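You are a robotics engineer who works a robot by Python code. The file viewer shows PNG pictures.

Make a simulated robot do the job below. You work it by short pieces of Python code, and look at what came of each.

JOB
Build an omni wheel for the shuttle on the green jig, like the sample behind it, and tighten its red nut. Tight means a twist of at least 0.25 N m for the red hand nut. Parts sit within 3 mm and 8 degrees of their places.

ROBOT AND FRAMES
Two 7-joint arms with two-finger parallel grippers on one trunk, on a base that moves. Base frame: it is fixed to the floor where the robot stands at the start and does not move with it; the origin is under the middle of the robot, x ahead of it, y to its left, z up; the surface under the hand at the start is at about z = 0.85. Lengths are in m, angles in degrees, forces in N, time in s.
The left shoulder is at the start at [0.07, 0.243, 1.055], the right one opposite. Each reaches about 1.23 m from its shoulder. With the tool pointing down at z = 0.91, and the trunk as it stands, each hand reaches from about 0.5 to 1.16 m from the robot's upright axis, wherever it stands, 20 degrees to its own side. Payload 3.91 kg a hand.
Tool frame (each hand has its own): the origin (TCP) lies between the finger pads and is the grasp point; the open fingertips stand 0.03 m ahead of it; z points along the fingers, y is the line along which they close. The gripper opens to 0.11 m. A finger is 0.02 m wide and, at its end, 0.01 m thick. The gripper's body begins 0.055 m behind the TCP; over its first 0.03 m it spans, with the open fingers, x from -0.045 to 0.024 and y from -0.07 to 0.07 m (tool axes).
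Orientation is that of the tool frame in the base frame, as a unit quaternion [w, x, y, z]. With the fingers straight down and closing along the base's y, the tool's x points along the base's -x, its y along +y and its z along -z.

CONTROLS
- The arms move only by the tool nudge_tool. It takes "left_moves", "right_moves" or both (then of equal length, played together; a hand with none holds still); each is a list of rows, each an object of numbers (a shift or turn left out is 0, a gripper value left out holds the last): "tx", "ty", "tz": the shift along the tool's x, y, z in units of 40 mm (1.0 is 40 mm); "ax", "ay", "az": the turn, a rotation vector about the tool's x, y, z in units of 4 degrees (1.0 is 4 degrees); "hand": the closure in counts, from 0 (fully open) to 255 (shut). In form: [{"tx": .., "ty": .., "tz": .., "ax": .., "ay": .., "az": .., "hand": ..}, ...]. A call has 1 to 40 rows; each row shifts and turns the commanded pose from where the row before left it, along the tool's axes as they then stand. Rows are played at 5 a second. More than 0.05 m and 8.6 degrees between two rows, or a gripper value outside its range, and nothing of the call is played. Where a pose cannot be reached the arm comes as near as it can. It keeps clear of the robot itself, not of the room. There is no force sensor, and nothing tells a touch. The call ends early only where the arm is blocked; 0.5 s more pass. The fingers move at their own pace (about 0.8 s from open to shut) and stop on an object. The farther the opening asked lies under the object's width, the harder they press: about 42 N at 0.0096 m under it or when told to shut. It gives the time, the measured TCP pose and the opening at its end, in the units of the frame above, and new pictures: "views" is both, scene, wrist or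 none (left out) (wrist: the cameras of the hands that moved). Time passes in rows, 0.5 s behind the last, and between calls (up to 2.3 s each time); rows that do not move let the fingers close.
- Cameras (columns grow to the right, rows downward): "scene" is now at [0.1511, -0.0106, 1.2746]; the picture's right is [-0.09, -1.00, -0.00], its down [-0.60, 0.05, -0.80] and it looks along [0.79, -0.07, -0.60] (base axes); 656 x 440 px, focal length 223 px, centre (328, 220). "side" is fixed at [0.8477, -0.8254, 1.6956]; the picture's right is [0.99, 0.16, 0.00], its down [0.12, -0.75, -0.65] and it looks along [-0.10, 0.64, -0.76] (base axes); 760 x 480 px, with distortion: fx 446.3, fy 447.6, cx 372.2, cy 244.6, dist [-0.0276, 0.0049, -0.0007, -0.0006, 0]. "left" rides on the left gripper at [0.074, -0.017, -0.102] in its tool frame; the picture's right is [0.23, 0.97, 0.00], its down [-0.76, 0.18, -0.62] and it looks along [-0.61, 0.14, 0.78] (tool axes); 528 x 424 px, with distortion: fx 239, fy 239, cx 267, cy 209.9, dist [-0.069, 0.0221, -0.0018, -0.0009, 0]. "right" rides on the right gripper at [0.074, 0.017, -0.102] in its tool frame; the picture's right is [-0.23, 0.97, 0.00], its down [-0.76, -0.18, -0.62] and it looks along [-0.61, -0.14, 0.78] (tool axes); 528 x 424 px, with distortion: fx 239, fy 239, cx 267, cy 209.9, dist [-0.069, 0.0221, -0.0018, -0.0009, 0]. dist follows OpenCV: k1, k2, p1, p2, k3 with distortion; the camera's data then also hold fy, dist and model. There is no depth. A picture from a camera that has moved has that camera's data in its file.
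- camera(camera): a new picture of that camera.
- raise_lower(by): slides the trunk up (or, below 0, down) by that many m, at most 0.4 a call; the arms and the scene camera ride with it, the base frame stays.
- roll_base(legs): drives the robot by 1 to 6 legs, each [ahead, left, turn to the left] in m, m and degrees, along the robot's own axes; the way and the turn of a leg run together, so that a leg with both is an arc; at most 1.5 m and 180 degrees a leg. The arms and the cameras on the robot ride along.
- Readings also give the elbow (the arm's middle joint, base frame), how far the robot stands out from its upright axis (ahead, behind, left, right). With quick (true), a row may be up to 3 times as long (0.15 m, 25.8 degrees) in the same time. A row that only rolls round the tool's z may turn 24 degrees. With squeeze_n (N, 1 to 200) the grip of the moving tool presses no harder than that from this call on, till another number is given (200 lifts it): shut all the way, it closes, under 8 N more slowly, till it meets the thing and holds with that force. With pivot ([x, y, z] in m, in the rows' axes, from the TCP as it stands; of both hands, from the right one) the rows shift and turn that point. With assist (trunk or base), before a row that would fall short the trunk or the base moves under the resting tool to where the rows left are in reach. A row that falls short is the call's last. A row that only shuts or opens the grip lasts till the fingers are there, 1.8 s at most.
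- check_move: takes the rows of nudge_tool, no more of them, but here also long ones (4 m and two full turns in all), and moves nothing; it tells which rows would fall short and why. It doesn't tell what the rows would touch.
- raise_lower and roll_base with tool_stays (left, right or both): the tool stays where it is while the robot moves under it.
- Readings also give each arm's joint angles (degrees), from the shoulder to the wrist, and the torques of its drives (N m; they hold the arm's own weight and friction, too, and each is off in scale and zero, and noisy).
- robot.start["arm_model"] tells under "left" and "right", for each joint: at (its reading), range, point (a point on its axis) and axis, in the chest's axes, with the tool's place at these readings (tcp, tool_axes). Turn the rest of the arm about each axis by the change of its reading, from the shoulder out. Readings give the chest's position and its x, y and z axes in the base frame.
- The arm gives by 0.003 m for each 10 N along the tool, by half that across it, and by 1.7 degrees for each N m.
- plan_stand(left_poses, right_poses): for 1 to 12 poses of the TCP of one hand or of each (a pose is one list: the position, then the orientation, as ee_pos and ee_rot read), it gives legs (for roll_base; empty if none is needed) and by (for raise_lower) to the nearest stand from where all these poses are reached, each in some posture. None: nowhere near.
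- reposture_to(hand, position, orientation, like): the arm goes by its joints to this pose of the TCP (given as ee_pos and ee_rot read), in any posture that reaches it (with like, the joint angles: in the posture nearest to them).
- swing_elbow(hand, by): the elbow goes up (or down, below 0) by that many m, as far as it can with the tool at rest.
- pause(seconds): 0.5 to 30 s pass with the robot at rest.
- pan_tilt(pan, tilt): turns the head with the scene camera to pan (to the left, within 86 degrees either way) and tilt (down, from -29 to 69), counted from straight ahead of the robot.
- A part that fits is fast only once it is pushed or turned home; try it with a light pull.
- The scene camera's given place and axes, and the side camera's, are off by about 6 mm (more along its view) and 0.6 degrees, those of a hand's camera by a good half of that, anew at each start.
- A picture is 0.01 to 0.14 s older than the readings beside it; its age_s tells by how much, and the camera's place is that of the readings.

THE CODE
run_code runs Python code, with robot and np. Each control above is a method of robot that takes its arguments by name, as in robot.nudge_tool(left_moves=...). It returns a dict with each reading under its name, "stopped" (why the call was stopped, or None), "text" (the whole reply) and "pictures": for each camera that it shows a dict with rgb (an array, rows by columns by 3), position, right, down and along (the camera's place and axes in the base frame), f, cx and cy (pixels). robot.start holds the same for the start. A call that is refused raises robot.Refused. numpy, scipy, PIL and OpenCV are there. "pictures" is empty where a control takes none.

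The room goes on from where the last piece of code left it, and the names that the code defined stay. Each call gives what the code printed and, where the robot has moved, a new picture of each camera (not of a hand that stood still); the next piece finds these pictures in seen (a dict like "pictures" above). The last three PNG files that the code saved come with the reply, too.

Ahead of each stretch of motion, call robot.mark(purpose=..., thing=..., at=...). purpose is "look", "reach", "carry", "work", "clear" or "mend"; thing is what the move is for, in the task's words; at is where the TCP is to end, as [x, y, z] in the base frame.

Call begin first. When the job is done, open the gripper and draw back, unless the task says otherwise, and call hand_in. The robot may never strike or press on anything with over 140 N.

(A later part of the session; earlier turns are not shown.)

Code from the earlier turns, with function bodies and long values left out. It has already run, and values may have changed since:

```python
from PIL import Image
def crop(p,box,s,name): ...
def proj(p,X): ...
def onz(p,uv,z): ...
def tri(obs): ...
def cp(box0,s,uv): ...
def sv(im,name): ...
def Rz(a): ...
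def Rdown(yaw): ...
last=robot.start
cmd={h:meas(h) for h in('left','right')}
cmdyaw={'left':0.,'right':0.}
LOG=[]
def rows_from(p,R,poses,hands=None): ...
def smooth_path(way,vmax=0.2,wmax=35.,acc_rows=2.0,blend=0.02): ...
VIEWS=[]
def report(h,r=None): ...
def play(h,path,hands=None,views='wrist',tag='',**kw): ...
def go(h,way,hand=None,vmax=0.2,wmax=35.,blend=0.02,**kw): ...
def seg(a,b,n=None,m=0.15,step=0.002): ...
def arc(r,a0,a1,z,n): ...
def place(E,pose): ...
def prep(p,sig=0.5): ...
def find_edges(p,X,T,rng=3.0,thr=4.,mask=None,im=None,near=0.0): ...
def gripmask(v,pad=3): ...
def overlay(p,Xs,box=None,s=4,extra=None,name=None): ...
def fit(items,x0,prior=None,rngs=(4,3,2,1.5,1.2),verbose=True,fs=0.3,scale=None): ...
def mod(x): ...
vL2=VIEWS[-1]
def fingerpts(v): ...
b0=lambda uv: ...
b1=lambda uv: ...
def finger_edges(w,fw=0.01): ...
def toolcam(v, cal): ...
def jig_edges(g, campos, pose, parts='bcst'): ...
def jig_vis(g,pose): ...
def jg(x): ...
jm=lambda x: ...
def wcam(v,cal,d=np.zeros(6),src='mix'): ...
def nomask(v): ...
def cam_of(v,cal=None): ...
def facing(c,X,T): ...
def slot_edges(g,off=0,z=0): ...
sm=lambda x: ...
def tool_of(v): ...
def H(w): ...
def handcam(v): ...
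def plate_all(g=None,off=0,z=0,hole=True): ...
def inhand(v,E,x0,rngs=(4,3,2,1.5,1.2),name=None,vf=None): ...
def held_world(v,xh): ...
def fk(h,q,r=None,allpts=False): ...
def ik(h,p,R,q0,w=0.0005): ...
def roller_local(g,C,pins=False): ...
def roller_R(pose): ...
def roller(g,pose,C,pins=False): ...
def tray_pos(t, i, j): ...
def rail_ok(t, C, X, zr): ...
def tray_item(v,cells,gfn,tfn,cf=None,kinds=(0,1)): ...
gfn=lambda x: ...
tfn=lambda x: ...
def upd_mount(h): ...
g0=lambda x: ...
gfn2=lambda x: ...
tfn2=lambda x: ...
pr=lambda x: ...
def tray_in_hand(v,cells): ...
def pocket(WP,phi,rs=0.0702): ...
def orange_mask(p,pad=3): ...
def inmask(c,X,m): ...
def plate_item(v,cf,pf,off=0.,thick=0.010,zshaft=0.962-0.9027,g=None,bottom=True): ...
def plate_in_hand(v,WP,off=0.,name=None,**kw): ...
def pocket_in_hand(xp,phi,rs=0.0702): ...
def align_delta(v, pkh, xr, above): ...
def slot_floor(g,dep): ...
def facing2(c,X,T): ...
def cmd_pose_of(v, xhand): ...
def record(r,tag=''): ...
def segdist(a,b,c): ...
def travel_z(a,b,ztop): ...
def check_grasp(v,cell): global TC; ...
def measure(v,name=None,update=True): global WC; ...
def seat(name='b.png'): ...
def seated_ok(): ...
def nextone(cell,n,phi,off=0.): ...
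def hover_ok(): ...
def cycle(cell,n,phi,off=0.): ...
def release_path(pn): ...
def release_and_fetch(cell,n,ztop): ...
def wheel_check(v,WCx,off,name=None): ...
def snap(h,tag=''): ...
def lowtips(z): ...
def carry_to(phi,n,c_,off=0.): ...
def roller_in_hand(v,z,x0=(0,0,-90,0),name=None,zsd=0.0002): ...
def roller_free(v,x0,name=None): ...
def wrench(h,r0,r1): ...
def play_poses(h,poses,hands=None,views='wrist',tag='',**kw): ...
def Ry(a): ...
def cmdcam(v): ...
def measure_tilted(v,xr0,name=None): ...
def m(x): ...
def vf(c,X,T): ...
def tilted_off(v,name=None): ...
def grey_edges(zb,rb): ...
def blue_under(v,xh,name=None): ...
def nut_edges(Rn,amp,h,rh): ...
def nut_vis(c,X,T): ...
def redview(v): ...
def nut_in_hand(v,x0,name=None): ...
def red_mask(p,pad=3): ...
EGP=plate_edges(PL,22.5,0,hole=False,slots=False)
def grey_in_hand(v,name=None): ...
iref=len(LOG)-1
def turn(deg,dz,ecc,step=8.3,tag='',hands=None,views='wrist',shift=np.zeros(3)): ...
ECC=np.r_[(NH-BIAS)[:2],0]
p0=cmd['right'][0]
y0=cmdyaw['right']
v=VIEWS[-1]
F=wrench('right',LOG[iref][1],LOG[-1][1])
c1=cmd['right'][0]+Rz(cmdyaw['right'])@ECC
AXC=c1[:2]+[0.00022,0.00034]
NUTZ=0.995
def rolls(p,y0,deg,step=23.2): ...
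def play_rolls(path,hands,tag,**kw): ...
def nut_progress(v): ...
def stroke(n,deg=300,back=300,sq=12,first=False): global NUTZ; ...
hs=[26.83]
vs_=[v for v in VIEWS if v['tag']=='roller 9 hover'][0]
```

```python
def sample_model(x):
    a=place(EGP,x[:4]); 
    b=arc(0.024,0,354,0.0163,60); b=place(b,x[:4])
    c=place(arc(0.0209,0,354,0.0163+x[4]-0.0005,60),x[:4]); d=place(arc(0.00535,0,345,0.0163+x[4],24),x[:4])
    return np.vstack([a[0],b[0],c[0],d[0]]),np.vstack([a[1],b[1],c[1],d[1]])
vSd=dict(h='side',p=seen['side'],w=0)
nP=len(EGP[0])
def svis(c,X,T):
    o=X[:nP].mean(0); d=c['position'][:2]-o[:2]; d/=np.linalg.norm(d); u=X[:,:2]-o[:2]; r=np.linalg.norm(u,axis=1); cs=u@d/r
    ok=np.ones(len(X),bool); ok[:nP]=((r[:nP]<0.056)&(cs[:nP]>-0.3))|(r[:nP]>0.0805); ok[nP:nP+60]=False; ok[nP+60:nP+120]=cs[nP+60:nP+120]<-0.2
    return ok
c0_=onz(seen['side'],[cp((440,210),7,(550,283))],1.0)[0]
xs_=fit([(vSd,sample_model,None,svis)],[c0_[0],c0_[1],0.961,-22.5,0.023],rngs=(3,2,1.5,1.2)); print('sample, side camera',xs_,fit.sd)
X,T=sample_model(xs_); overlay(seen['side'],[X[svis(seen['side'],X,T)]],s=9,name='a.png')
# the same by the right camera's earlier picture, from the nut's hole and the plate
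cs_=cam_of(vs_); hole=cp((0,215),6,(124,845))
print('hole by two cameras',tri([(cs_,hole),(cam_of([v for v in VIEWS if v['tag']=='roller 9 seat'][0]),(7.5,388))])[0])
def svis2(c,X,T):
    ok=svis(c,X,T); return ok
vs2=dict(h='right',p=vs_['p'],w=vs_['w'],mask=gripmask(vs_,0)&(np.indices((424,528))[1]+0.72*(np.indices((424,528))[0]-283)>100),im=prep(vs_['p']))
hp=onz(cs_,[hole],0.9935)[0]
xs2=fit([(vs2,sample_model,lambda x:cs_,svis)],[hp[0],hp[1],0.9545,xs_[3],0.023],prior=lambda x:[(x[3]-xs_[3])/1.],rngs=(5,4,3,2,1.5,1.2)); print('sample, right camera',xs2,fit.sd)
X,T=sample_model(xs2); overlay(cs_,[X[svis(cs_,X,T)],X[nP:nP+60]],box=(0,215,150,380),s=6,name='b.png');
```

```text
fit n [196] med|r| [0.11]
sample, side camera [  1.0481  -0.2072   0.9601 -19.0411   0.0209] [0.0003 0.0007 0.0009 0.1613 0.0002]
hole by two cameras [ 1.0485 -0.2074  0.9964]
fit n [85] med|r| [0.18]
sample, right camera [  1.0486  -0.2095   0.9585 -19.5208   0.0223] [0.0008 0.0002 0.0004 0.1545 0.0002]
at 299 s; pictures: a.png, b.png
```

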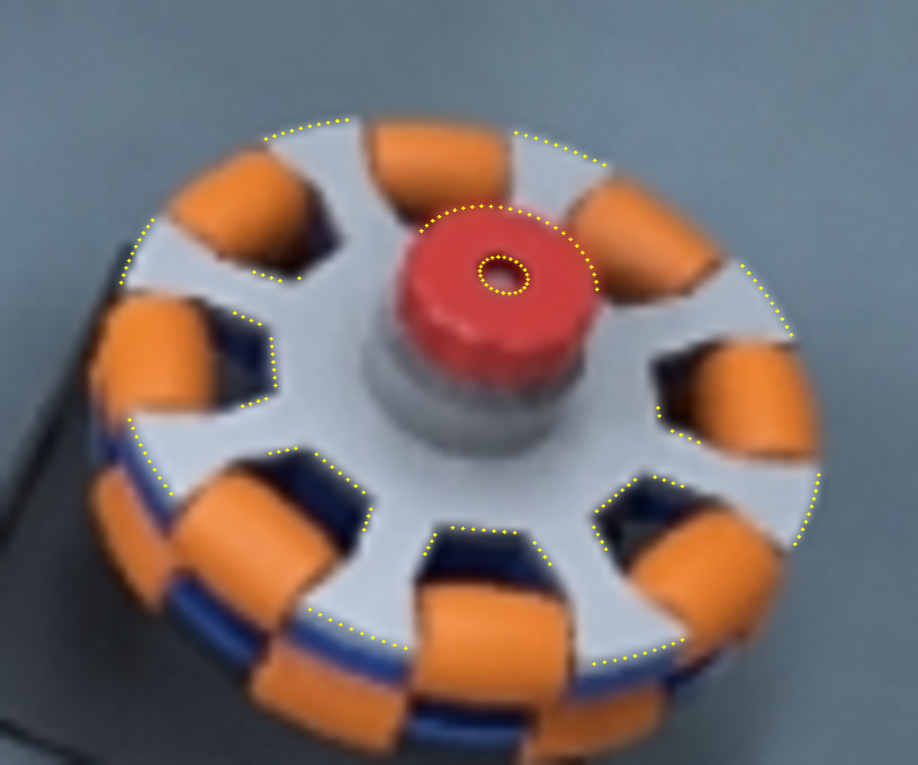

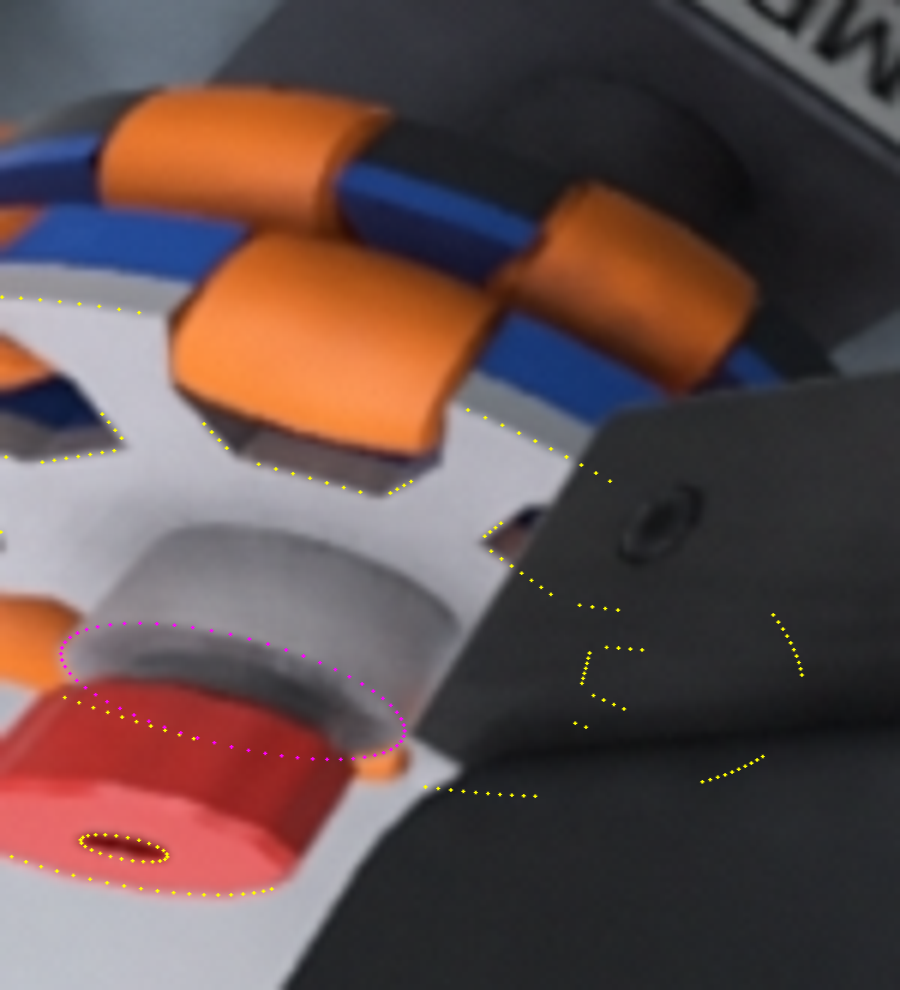

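```python
# table height from the lower edge of the jig's base, in a close left view
c=cam_of(vL2)
def base_edge(z,hb=0.06):
    e=seg((-0.05,hb,z),(0.05,hb,z),30); return place(e,[0.7527,-0.0628,0,-19.27])
overlay(c,[base_edge(0.8545)[0],base_edge(0.850)[0],base_edge(0.845)[0]],box=(30,20,100,185),s=6,name='a.png')
S2=robot.camera(camera='side')['pictures']['side']; vS2=dict(h='side',p=S2,w=0)
imS=S2['rgb'].astype(int); dark=(imS.sum(2)<260)&(imS[...,2]>imS[...,0])&(imS[...,2]<imS[...,0]+45)
def svis3(c,X,T):
    ok=svis(c,X,T); uv=proj(c,X); ok[nP+60:nP+120]=False
    return ok&~((uv[:,1]<199)&(((uv[:,0]>368)&(uv[:,0]<379))|((uv[:,0]>390)&(uv[:,0]<402))))&(uv[:,1]>188)
pw_=onz(S2,[(385,209)],0.934)[0]
xw_=fit([(vS2,sample_model,None,svis3)],[pw_[0],pw_[1],0.934,-20,0.023],rngs=(3,2,1.5,1.2)); print('my wheel, side camera',xw_,fit.sd)
X,T=sample_model(xw_); overlay(S2,[X[svis3(S2,X,T)],X[nP:nP+60]],box=(345,170,425,250),s=11,name='b.png')
crop(VIEWS[-1]['p'],(225,125,315,230),8,'c.png')
```

```text
fit n [102] med|r| [0.28]
my wheel, side camera [  0.7525  -0.0613   0.9206 -20.0278   0.024 ] [0.0003 0.0019 0.0021 0.3275 0.0006]
at 299 s; pictures: a.png, b.png, c.png
```

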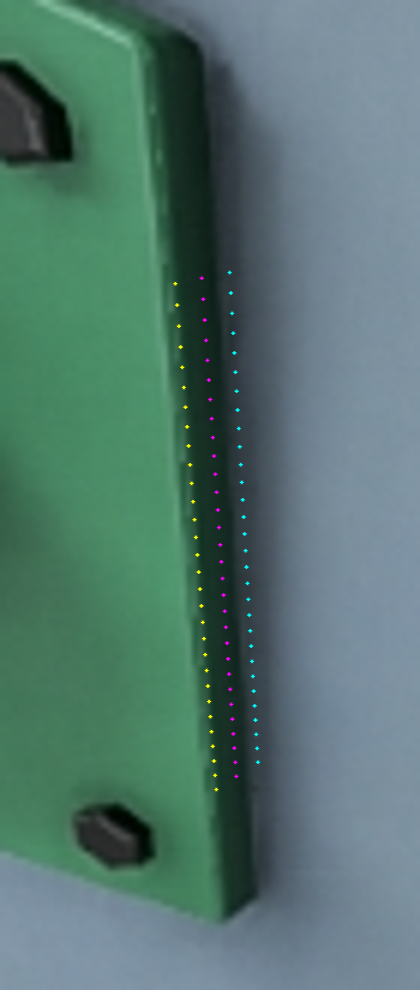

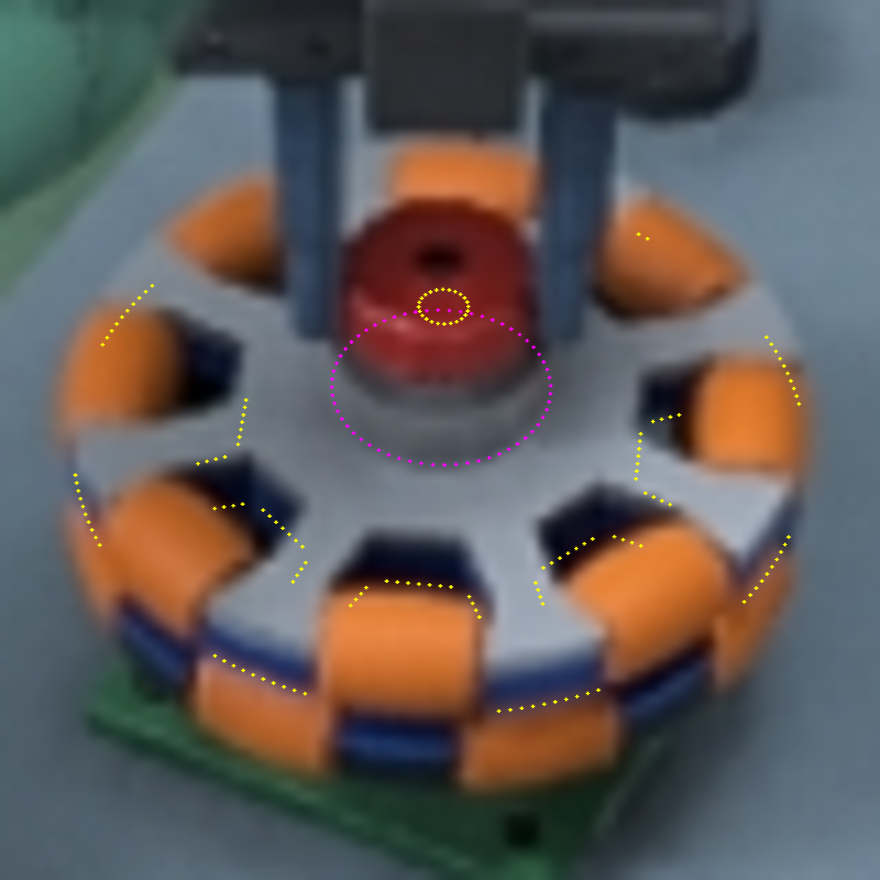

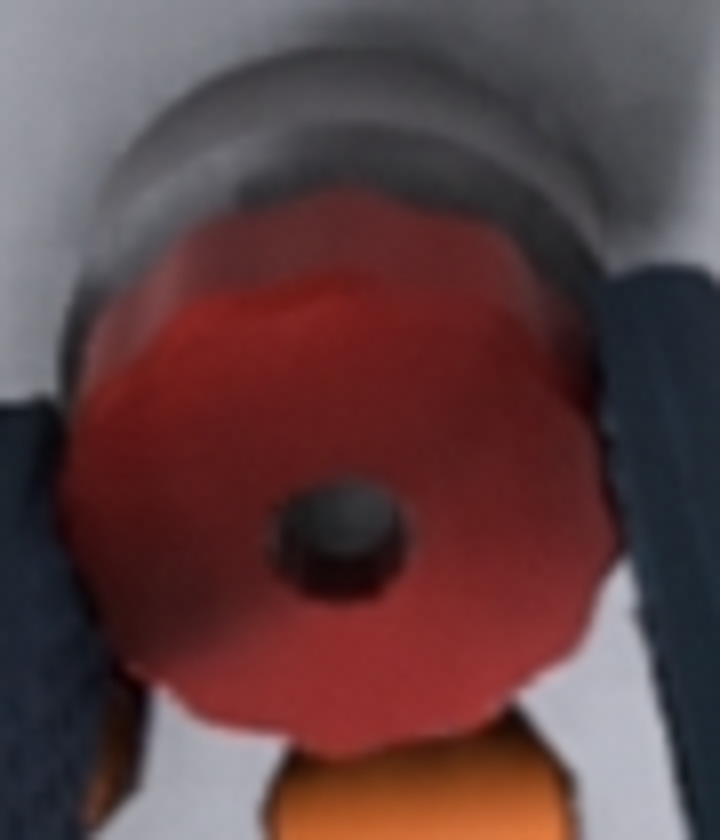

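```python
pw_=onz(S2,[(385,209-4.6)],0.9415)[0]
x0=[pw_[0],pw_[1],0.9415,-20,0.0225]
def svis3(c,X,T):
    ok=svis(c,X,T); uv=proj(c,X)
    ok[nP+60:nP+120]&=(uv[nP+60:nP+120,0]>379)&(uv[nP+60:nP+120,0]<391)
    ok[:nP]&=(uv[:nP,1]>189)&~((uv[:nP,1]<202)&(uv[:nP,0]>368)&(uv[:nP,0]<403))
    return ok
hp=onz(S2,[cp((345,170),11,(438,258))],0.9415+0.0385)[0]; x0[:2]=hp[:2]
xw_=fit([(vS2,sample_model,None,svis3)],x0,rngs=(2,1.5,1.2)); print('my wheel, side camera',xw_,fit.sd)
X,T=sample_model(xw_); overlay(S2,[X[svis3(S2,X,T)],X[nP:nP+60]],box=(345,170,425,250),s=11,name='b.png')
# stud's depth under the nut's top, in the hand camera
v=VIEWS[-1]; hc=handcam(v); xn_,xg_=nut_progress(v)
ims=[overlay(hc,[arc(0.00535,0,350,xn_[2],36)[0]+[xn_[0],xn_[1],0],arc(0.0043,0,350,xn_[2]-dd,36)[0]+[xn_[0],xn_[1],0]],box=(255,178,281,204),s=14) for dd in(0.004,0.0055,0.007)]
sv(np.hstack(ims),'a.png')
```

```text
fit n [162] med|r| [0.12]
my wheel, side camera [  0.7515  -0.0605   0.9345 -19.6096   0.022 ] [0.0002 0.0012 0.0012 0.214  0.0003]
fit n [111] med|r| [0.15]
grey in hand [  1.33   0.   -56.35] [61.8  -0.21 -0.08] cmd frame [  0.7508  -0.0624   0.933  -20.202 ]
fit n [96] med|r| [0.15]
nut in hand [  0.21  -0.09 -16.47] 1.1  nut top over the boss mm 23.58  force [ 0.3  3.  -0.5]
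at 299 s; pictures: b.png, a.png
```

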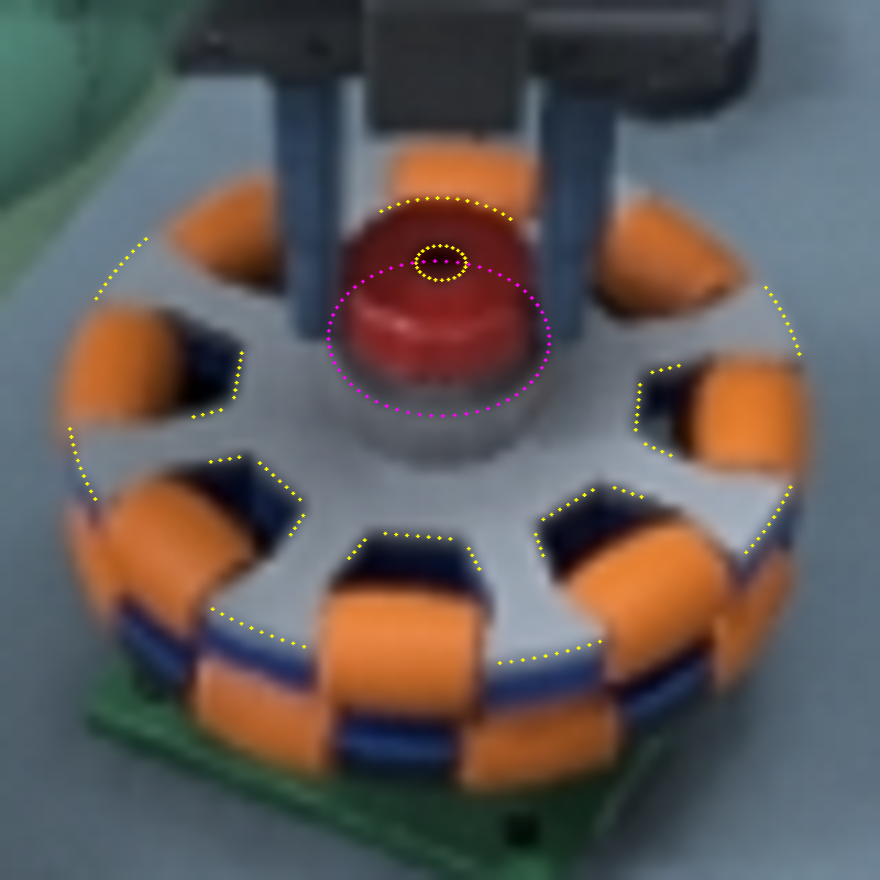

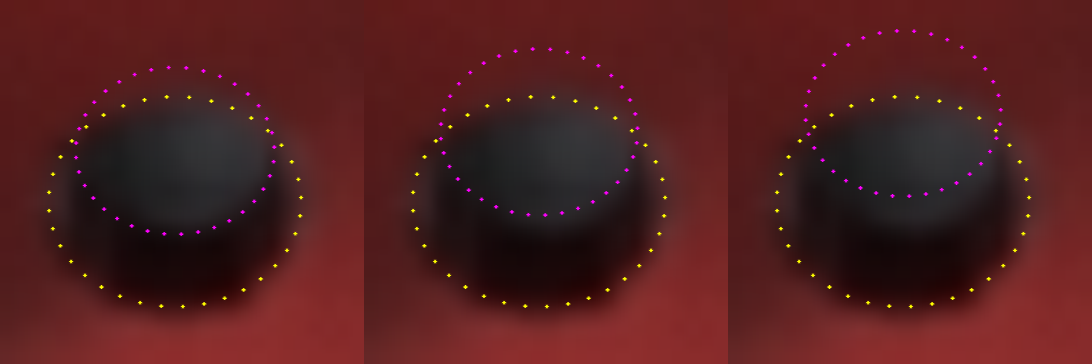

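```python
t7=[l[1]['right_joint torques'][6] for l in LOG if l[0] in('nut over stud','nut on stud','nut on stud 2','nut turn 1a','nut turn 1b','nut pull','nut stroke 2','nut stroke 3','nut stroke 4')]
T0=np.mean(t7); print('free wrist torque',T0,np.std(t7))
p0=cmd['right'][0]; y0=cmdyaw['right']
robot.mark(purpose='work',thing='red nut',at=[float(a) for a in p0])
play_rolls([(p0,y0),(p0,y0),(p0,y0-1),(p0,y0-2)],[255,None,None,None],'tighten 1',squeeze_n=40)
print('twist',last['right_joint torques'][6]-T0); nut_progress(VIEWS[-1]);
```

```text
free wrist torque 0.1222222222222222 0.05652487707545291
right t 300.5 stop None pos [ 0.7494 -0.0618  0.99  ] yaw -82.54 tilt [ 0.09 -0.08] err mm [-1.21 -0.75  0.62] w 0.0408
   q [108.6, 33.9, -99.1, 103.3, 104.7, -87.7, 150.6] tau [51.1, 1.13, 19.65, -5.54, -0.14, -0.25, 1.06]
twist 0.9377777777777778
fit n [112] med|r| [0.16]
grey in hand [  1.3   -0.01 -56.41] [62.14 -0.21 -0.12] cmd frame [  0.7507  -0.0623   0.933  -21.8636]
fit n [95] med|r| [0.11]
nut in hand [  0.22  -0.02 -16.61] 0.9  nut top over the boss mm 23.49  force [-0.5  3.6 -0.6]
at 300 s; pictures: scene, side
```

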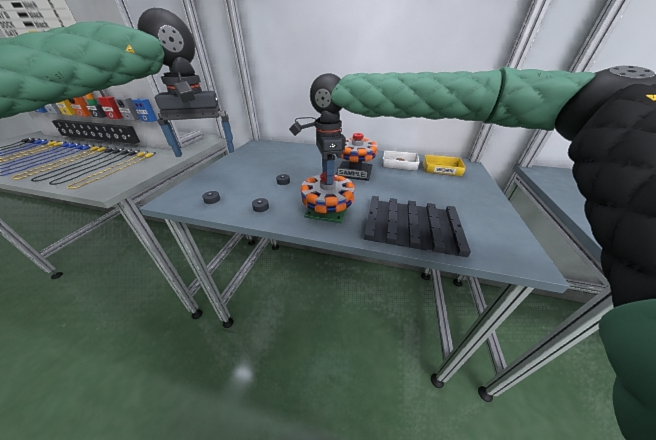

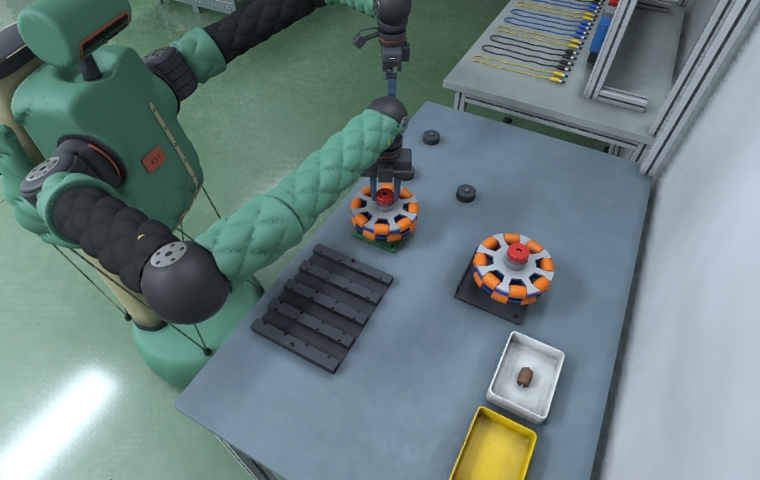

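```python
p0=cmd['right'][0]; y0=cmdyaw['right']
robot.mark(purpose='clear',thing='red nut',at=[0.66,-0.36,1.11])
pp=smooth_path([(p0,y0),(np.r_[p0[:2],1.06],y0)],vmax=0.15,acc_rows=3)
play('right',[(p0,y0)]+pp,[H(0.06)]+[None]*(len(pp)-1)+[0],tag='off nut'); vF=VIEWS[-1]
xg_=grey_in_hand(vF); crop(vF['p'],(170,20,370,215),5,'a.png')
go('right',[(np.array([0.66,-0.36,1.11]),-20)],tag='right clear',vmax=0.22)
S3=robot.camera(camera='side')['pictures']['side']; C3=robot.camera(camera='scene')['pictures']['scene']
def z(p,box,s): return np.array(Image.fromarray(p['rgb']).crop(box).resize(((box[2]-box[0])*s,(box[3]-box[1])*s),Image.BICUBIC))
sv(np.hstack([z(S3,(340,168,430,258),7),z(S3,(468,222,558,312),7)]),'b.png')
sv(np.hstack([z(C3,(295,162,360,227),10),z(C3,(324,122,389,187),10)]),'c.png')
```

```text
right t 302.6 stop None pos [ 0.7494 -0.0619  1.0622] yaw -84.16 tilt [-0.08 -0.09] err mm [-1.21 -0.85  2.2 ] w 0.1103
   q [112.2, 33.2, -96.8, 100.8, 108.7, -91.9, 150.9] tau [48.68, -2.37, 18.76, -6.03, -0.11, 0.54, 0.19]
fit n [129] med|r| [0.19]
grey in hand [   0.64    0.51 -127.14] [63.66 -0.12 -0.12] cmd frame [  0.7512  -0.0616   0.9329 -20.3391]
right t 306.2 stop None pos [ 0.6579 -0.3626  1.1117] yaw -20.04 tilt [ 0.23 -0.04] err mm [-2.1 -2.6  1.7] w 0.1103
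   q [113.2, 63.9, -89.4, 112.5, 107.6, -105.2, 71.0] tau [34.97, -9.63, 17.9, -5.5, -0.08, 0.46, 0.17]
at 306 s; pictures: scene, right, side, a.png, b.png, c.png
```

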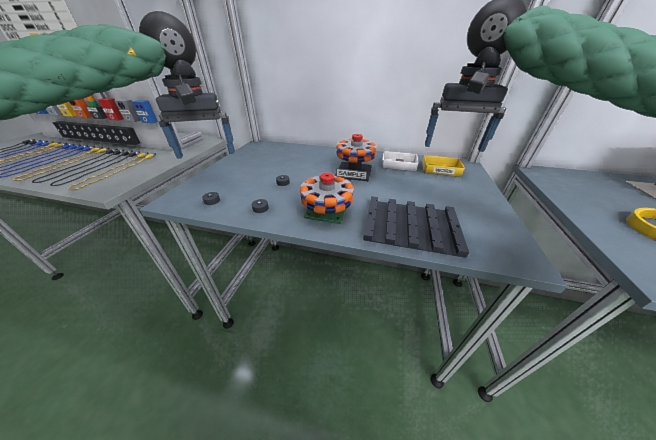

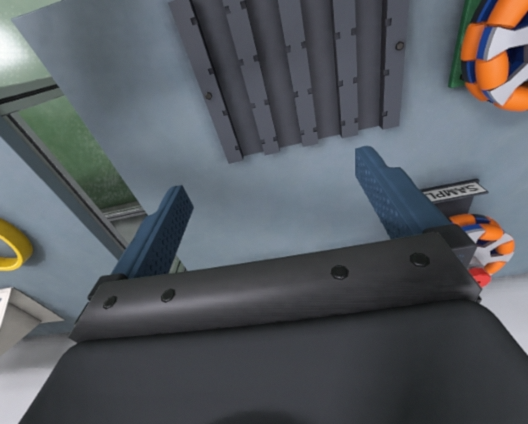

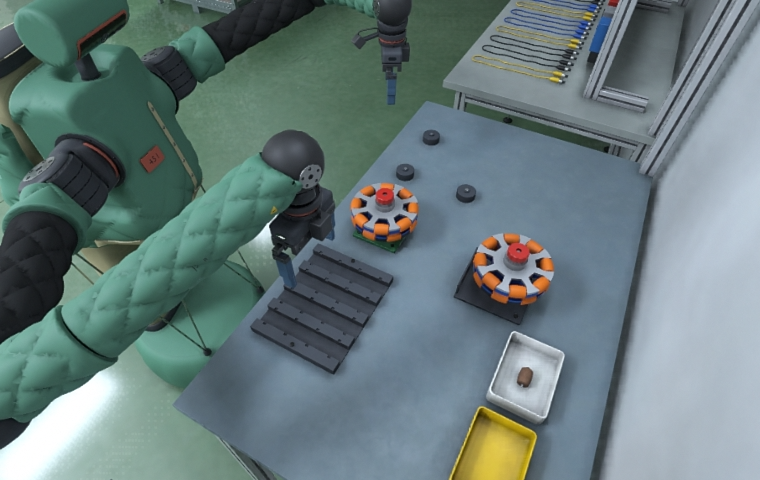

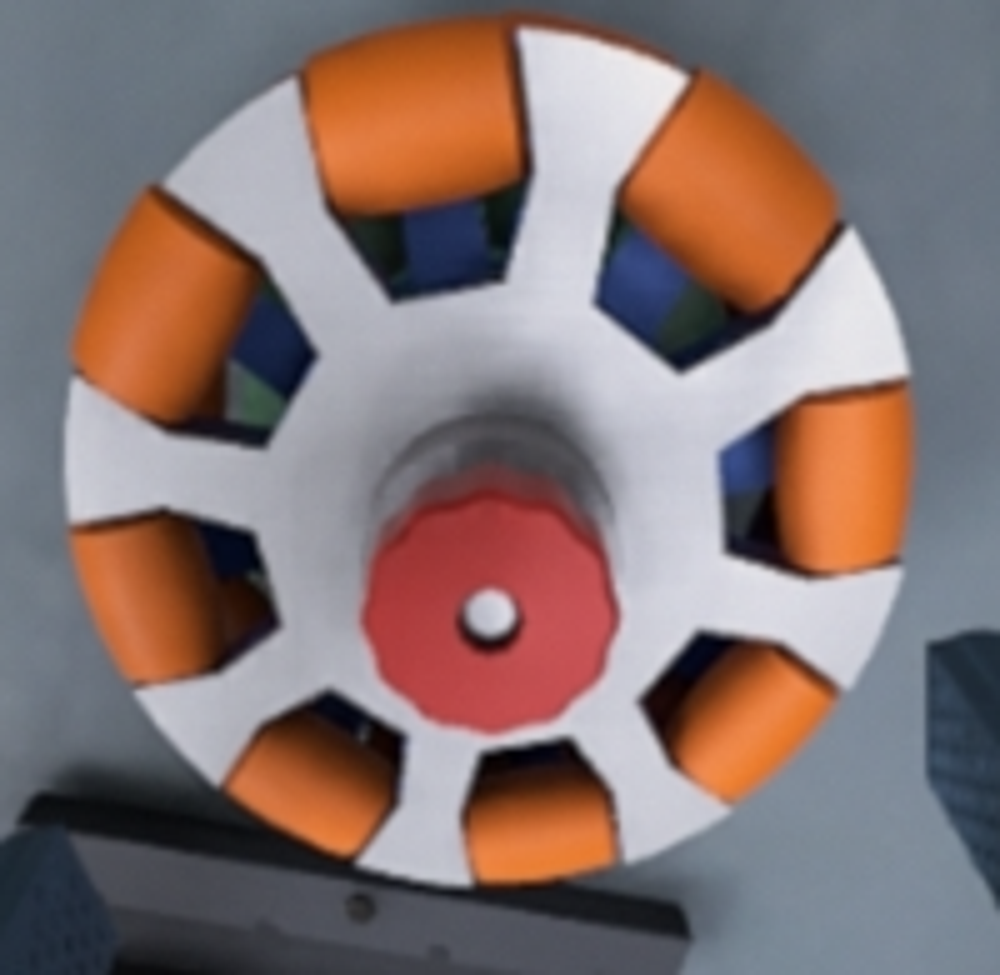

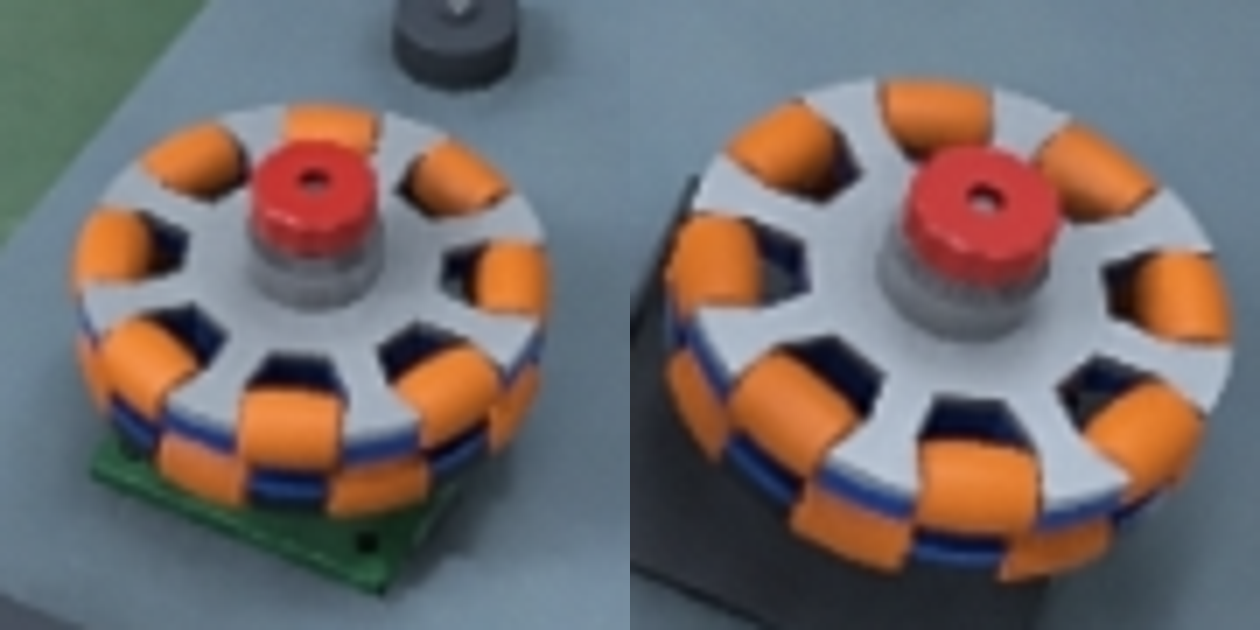

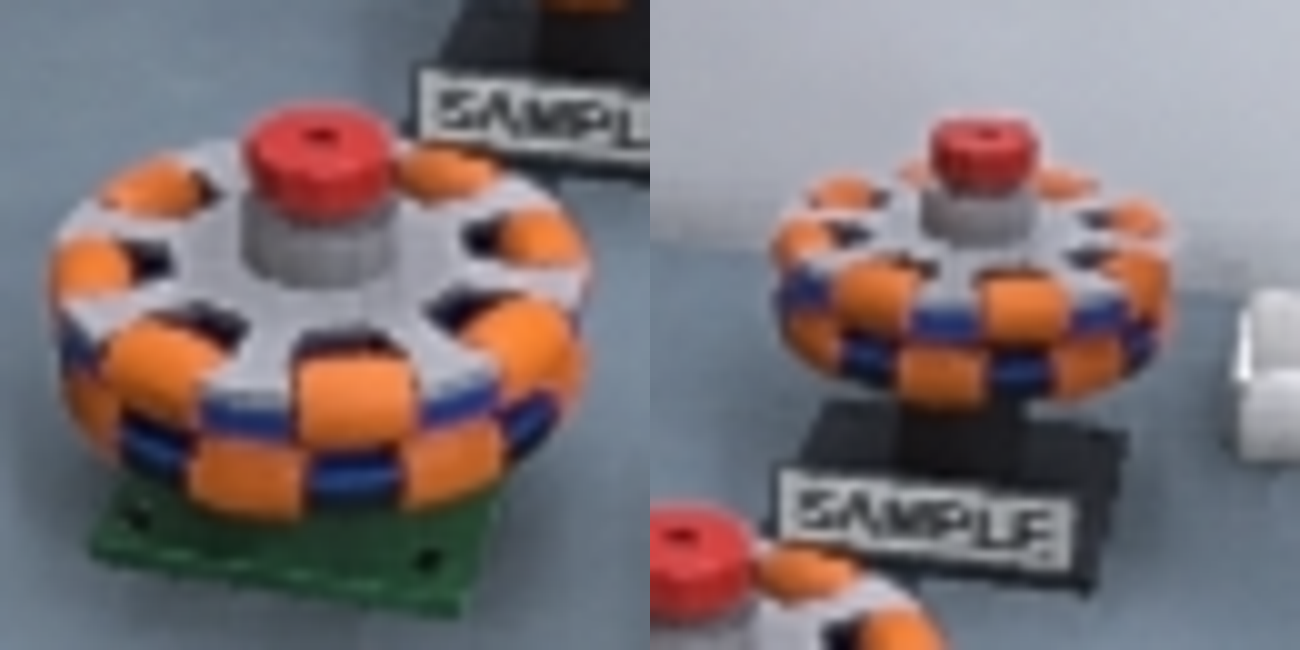

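```python
vS3=dict(h='side',p=S3,w=0)
a=fit([(vS3,sample_model,None,svis)],xw_,rngs=(1.5,1.2,1)); b=fit([(vS3,sample_model,None,svis)],xs_,rngs=(1.5,1.2,1))
print('nut top over boss, mm: mine %.1f, sample %.1f'%(a[4]*1e3,b[4]*1e3))
```

```text
fit n [192] med|r| [0.12]
fit n [196] med|r| [0.11]
nut top over boss, mm: mine 21.8, sample 20.9
at 306 s; pictures: none, as the robot has not moved
```

Request:
hand_in()

```text
Handed in.
```

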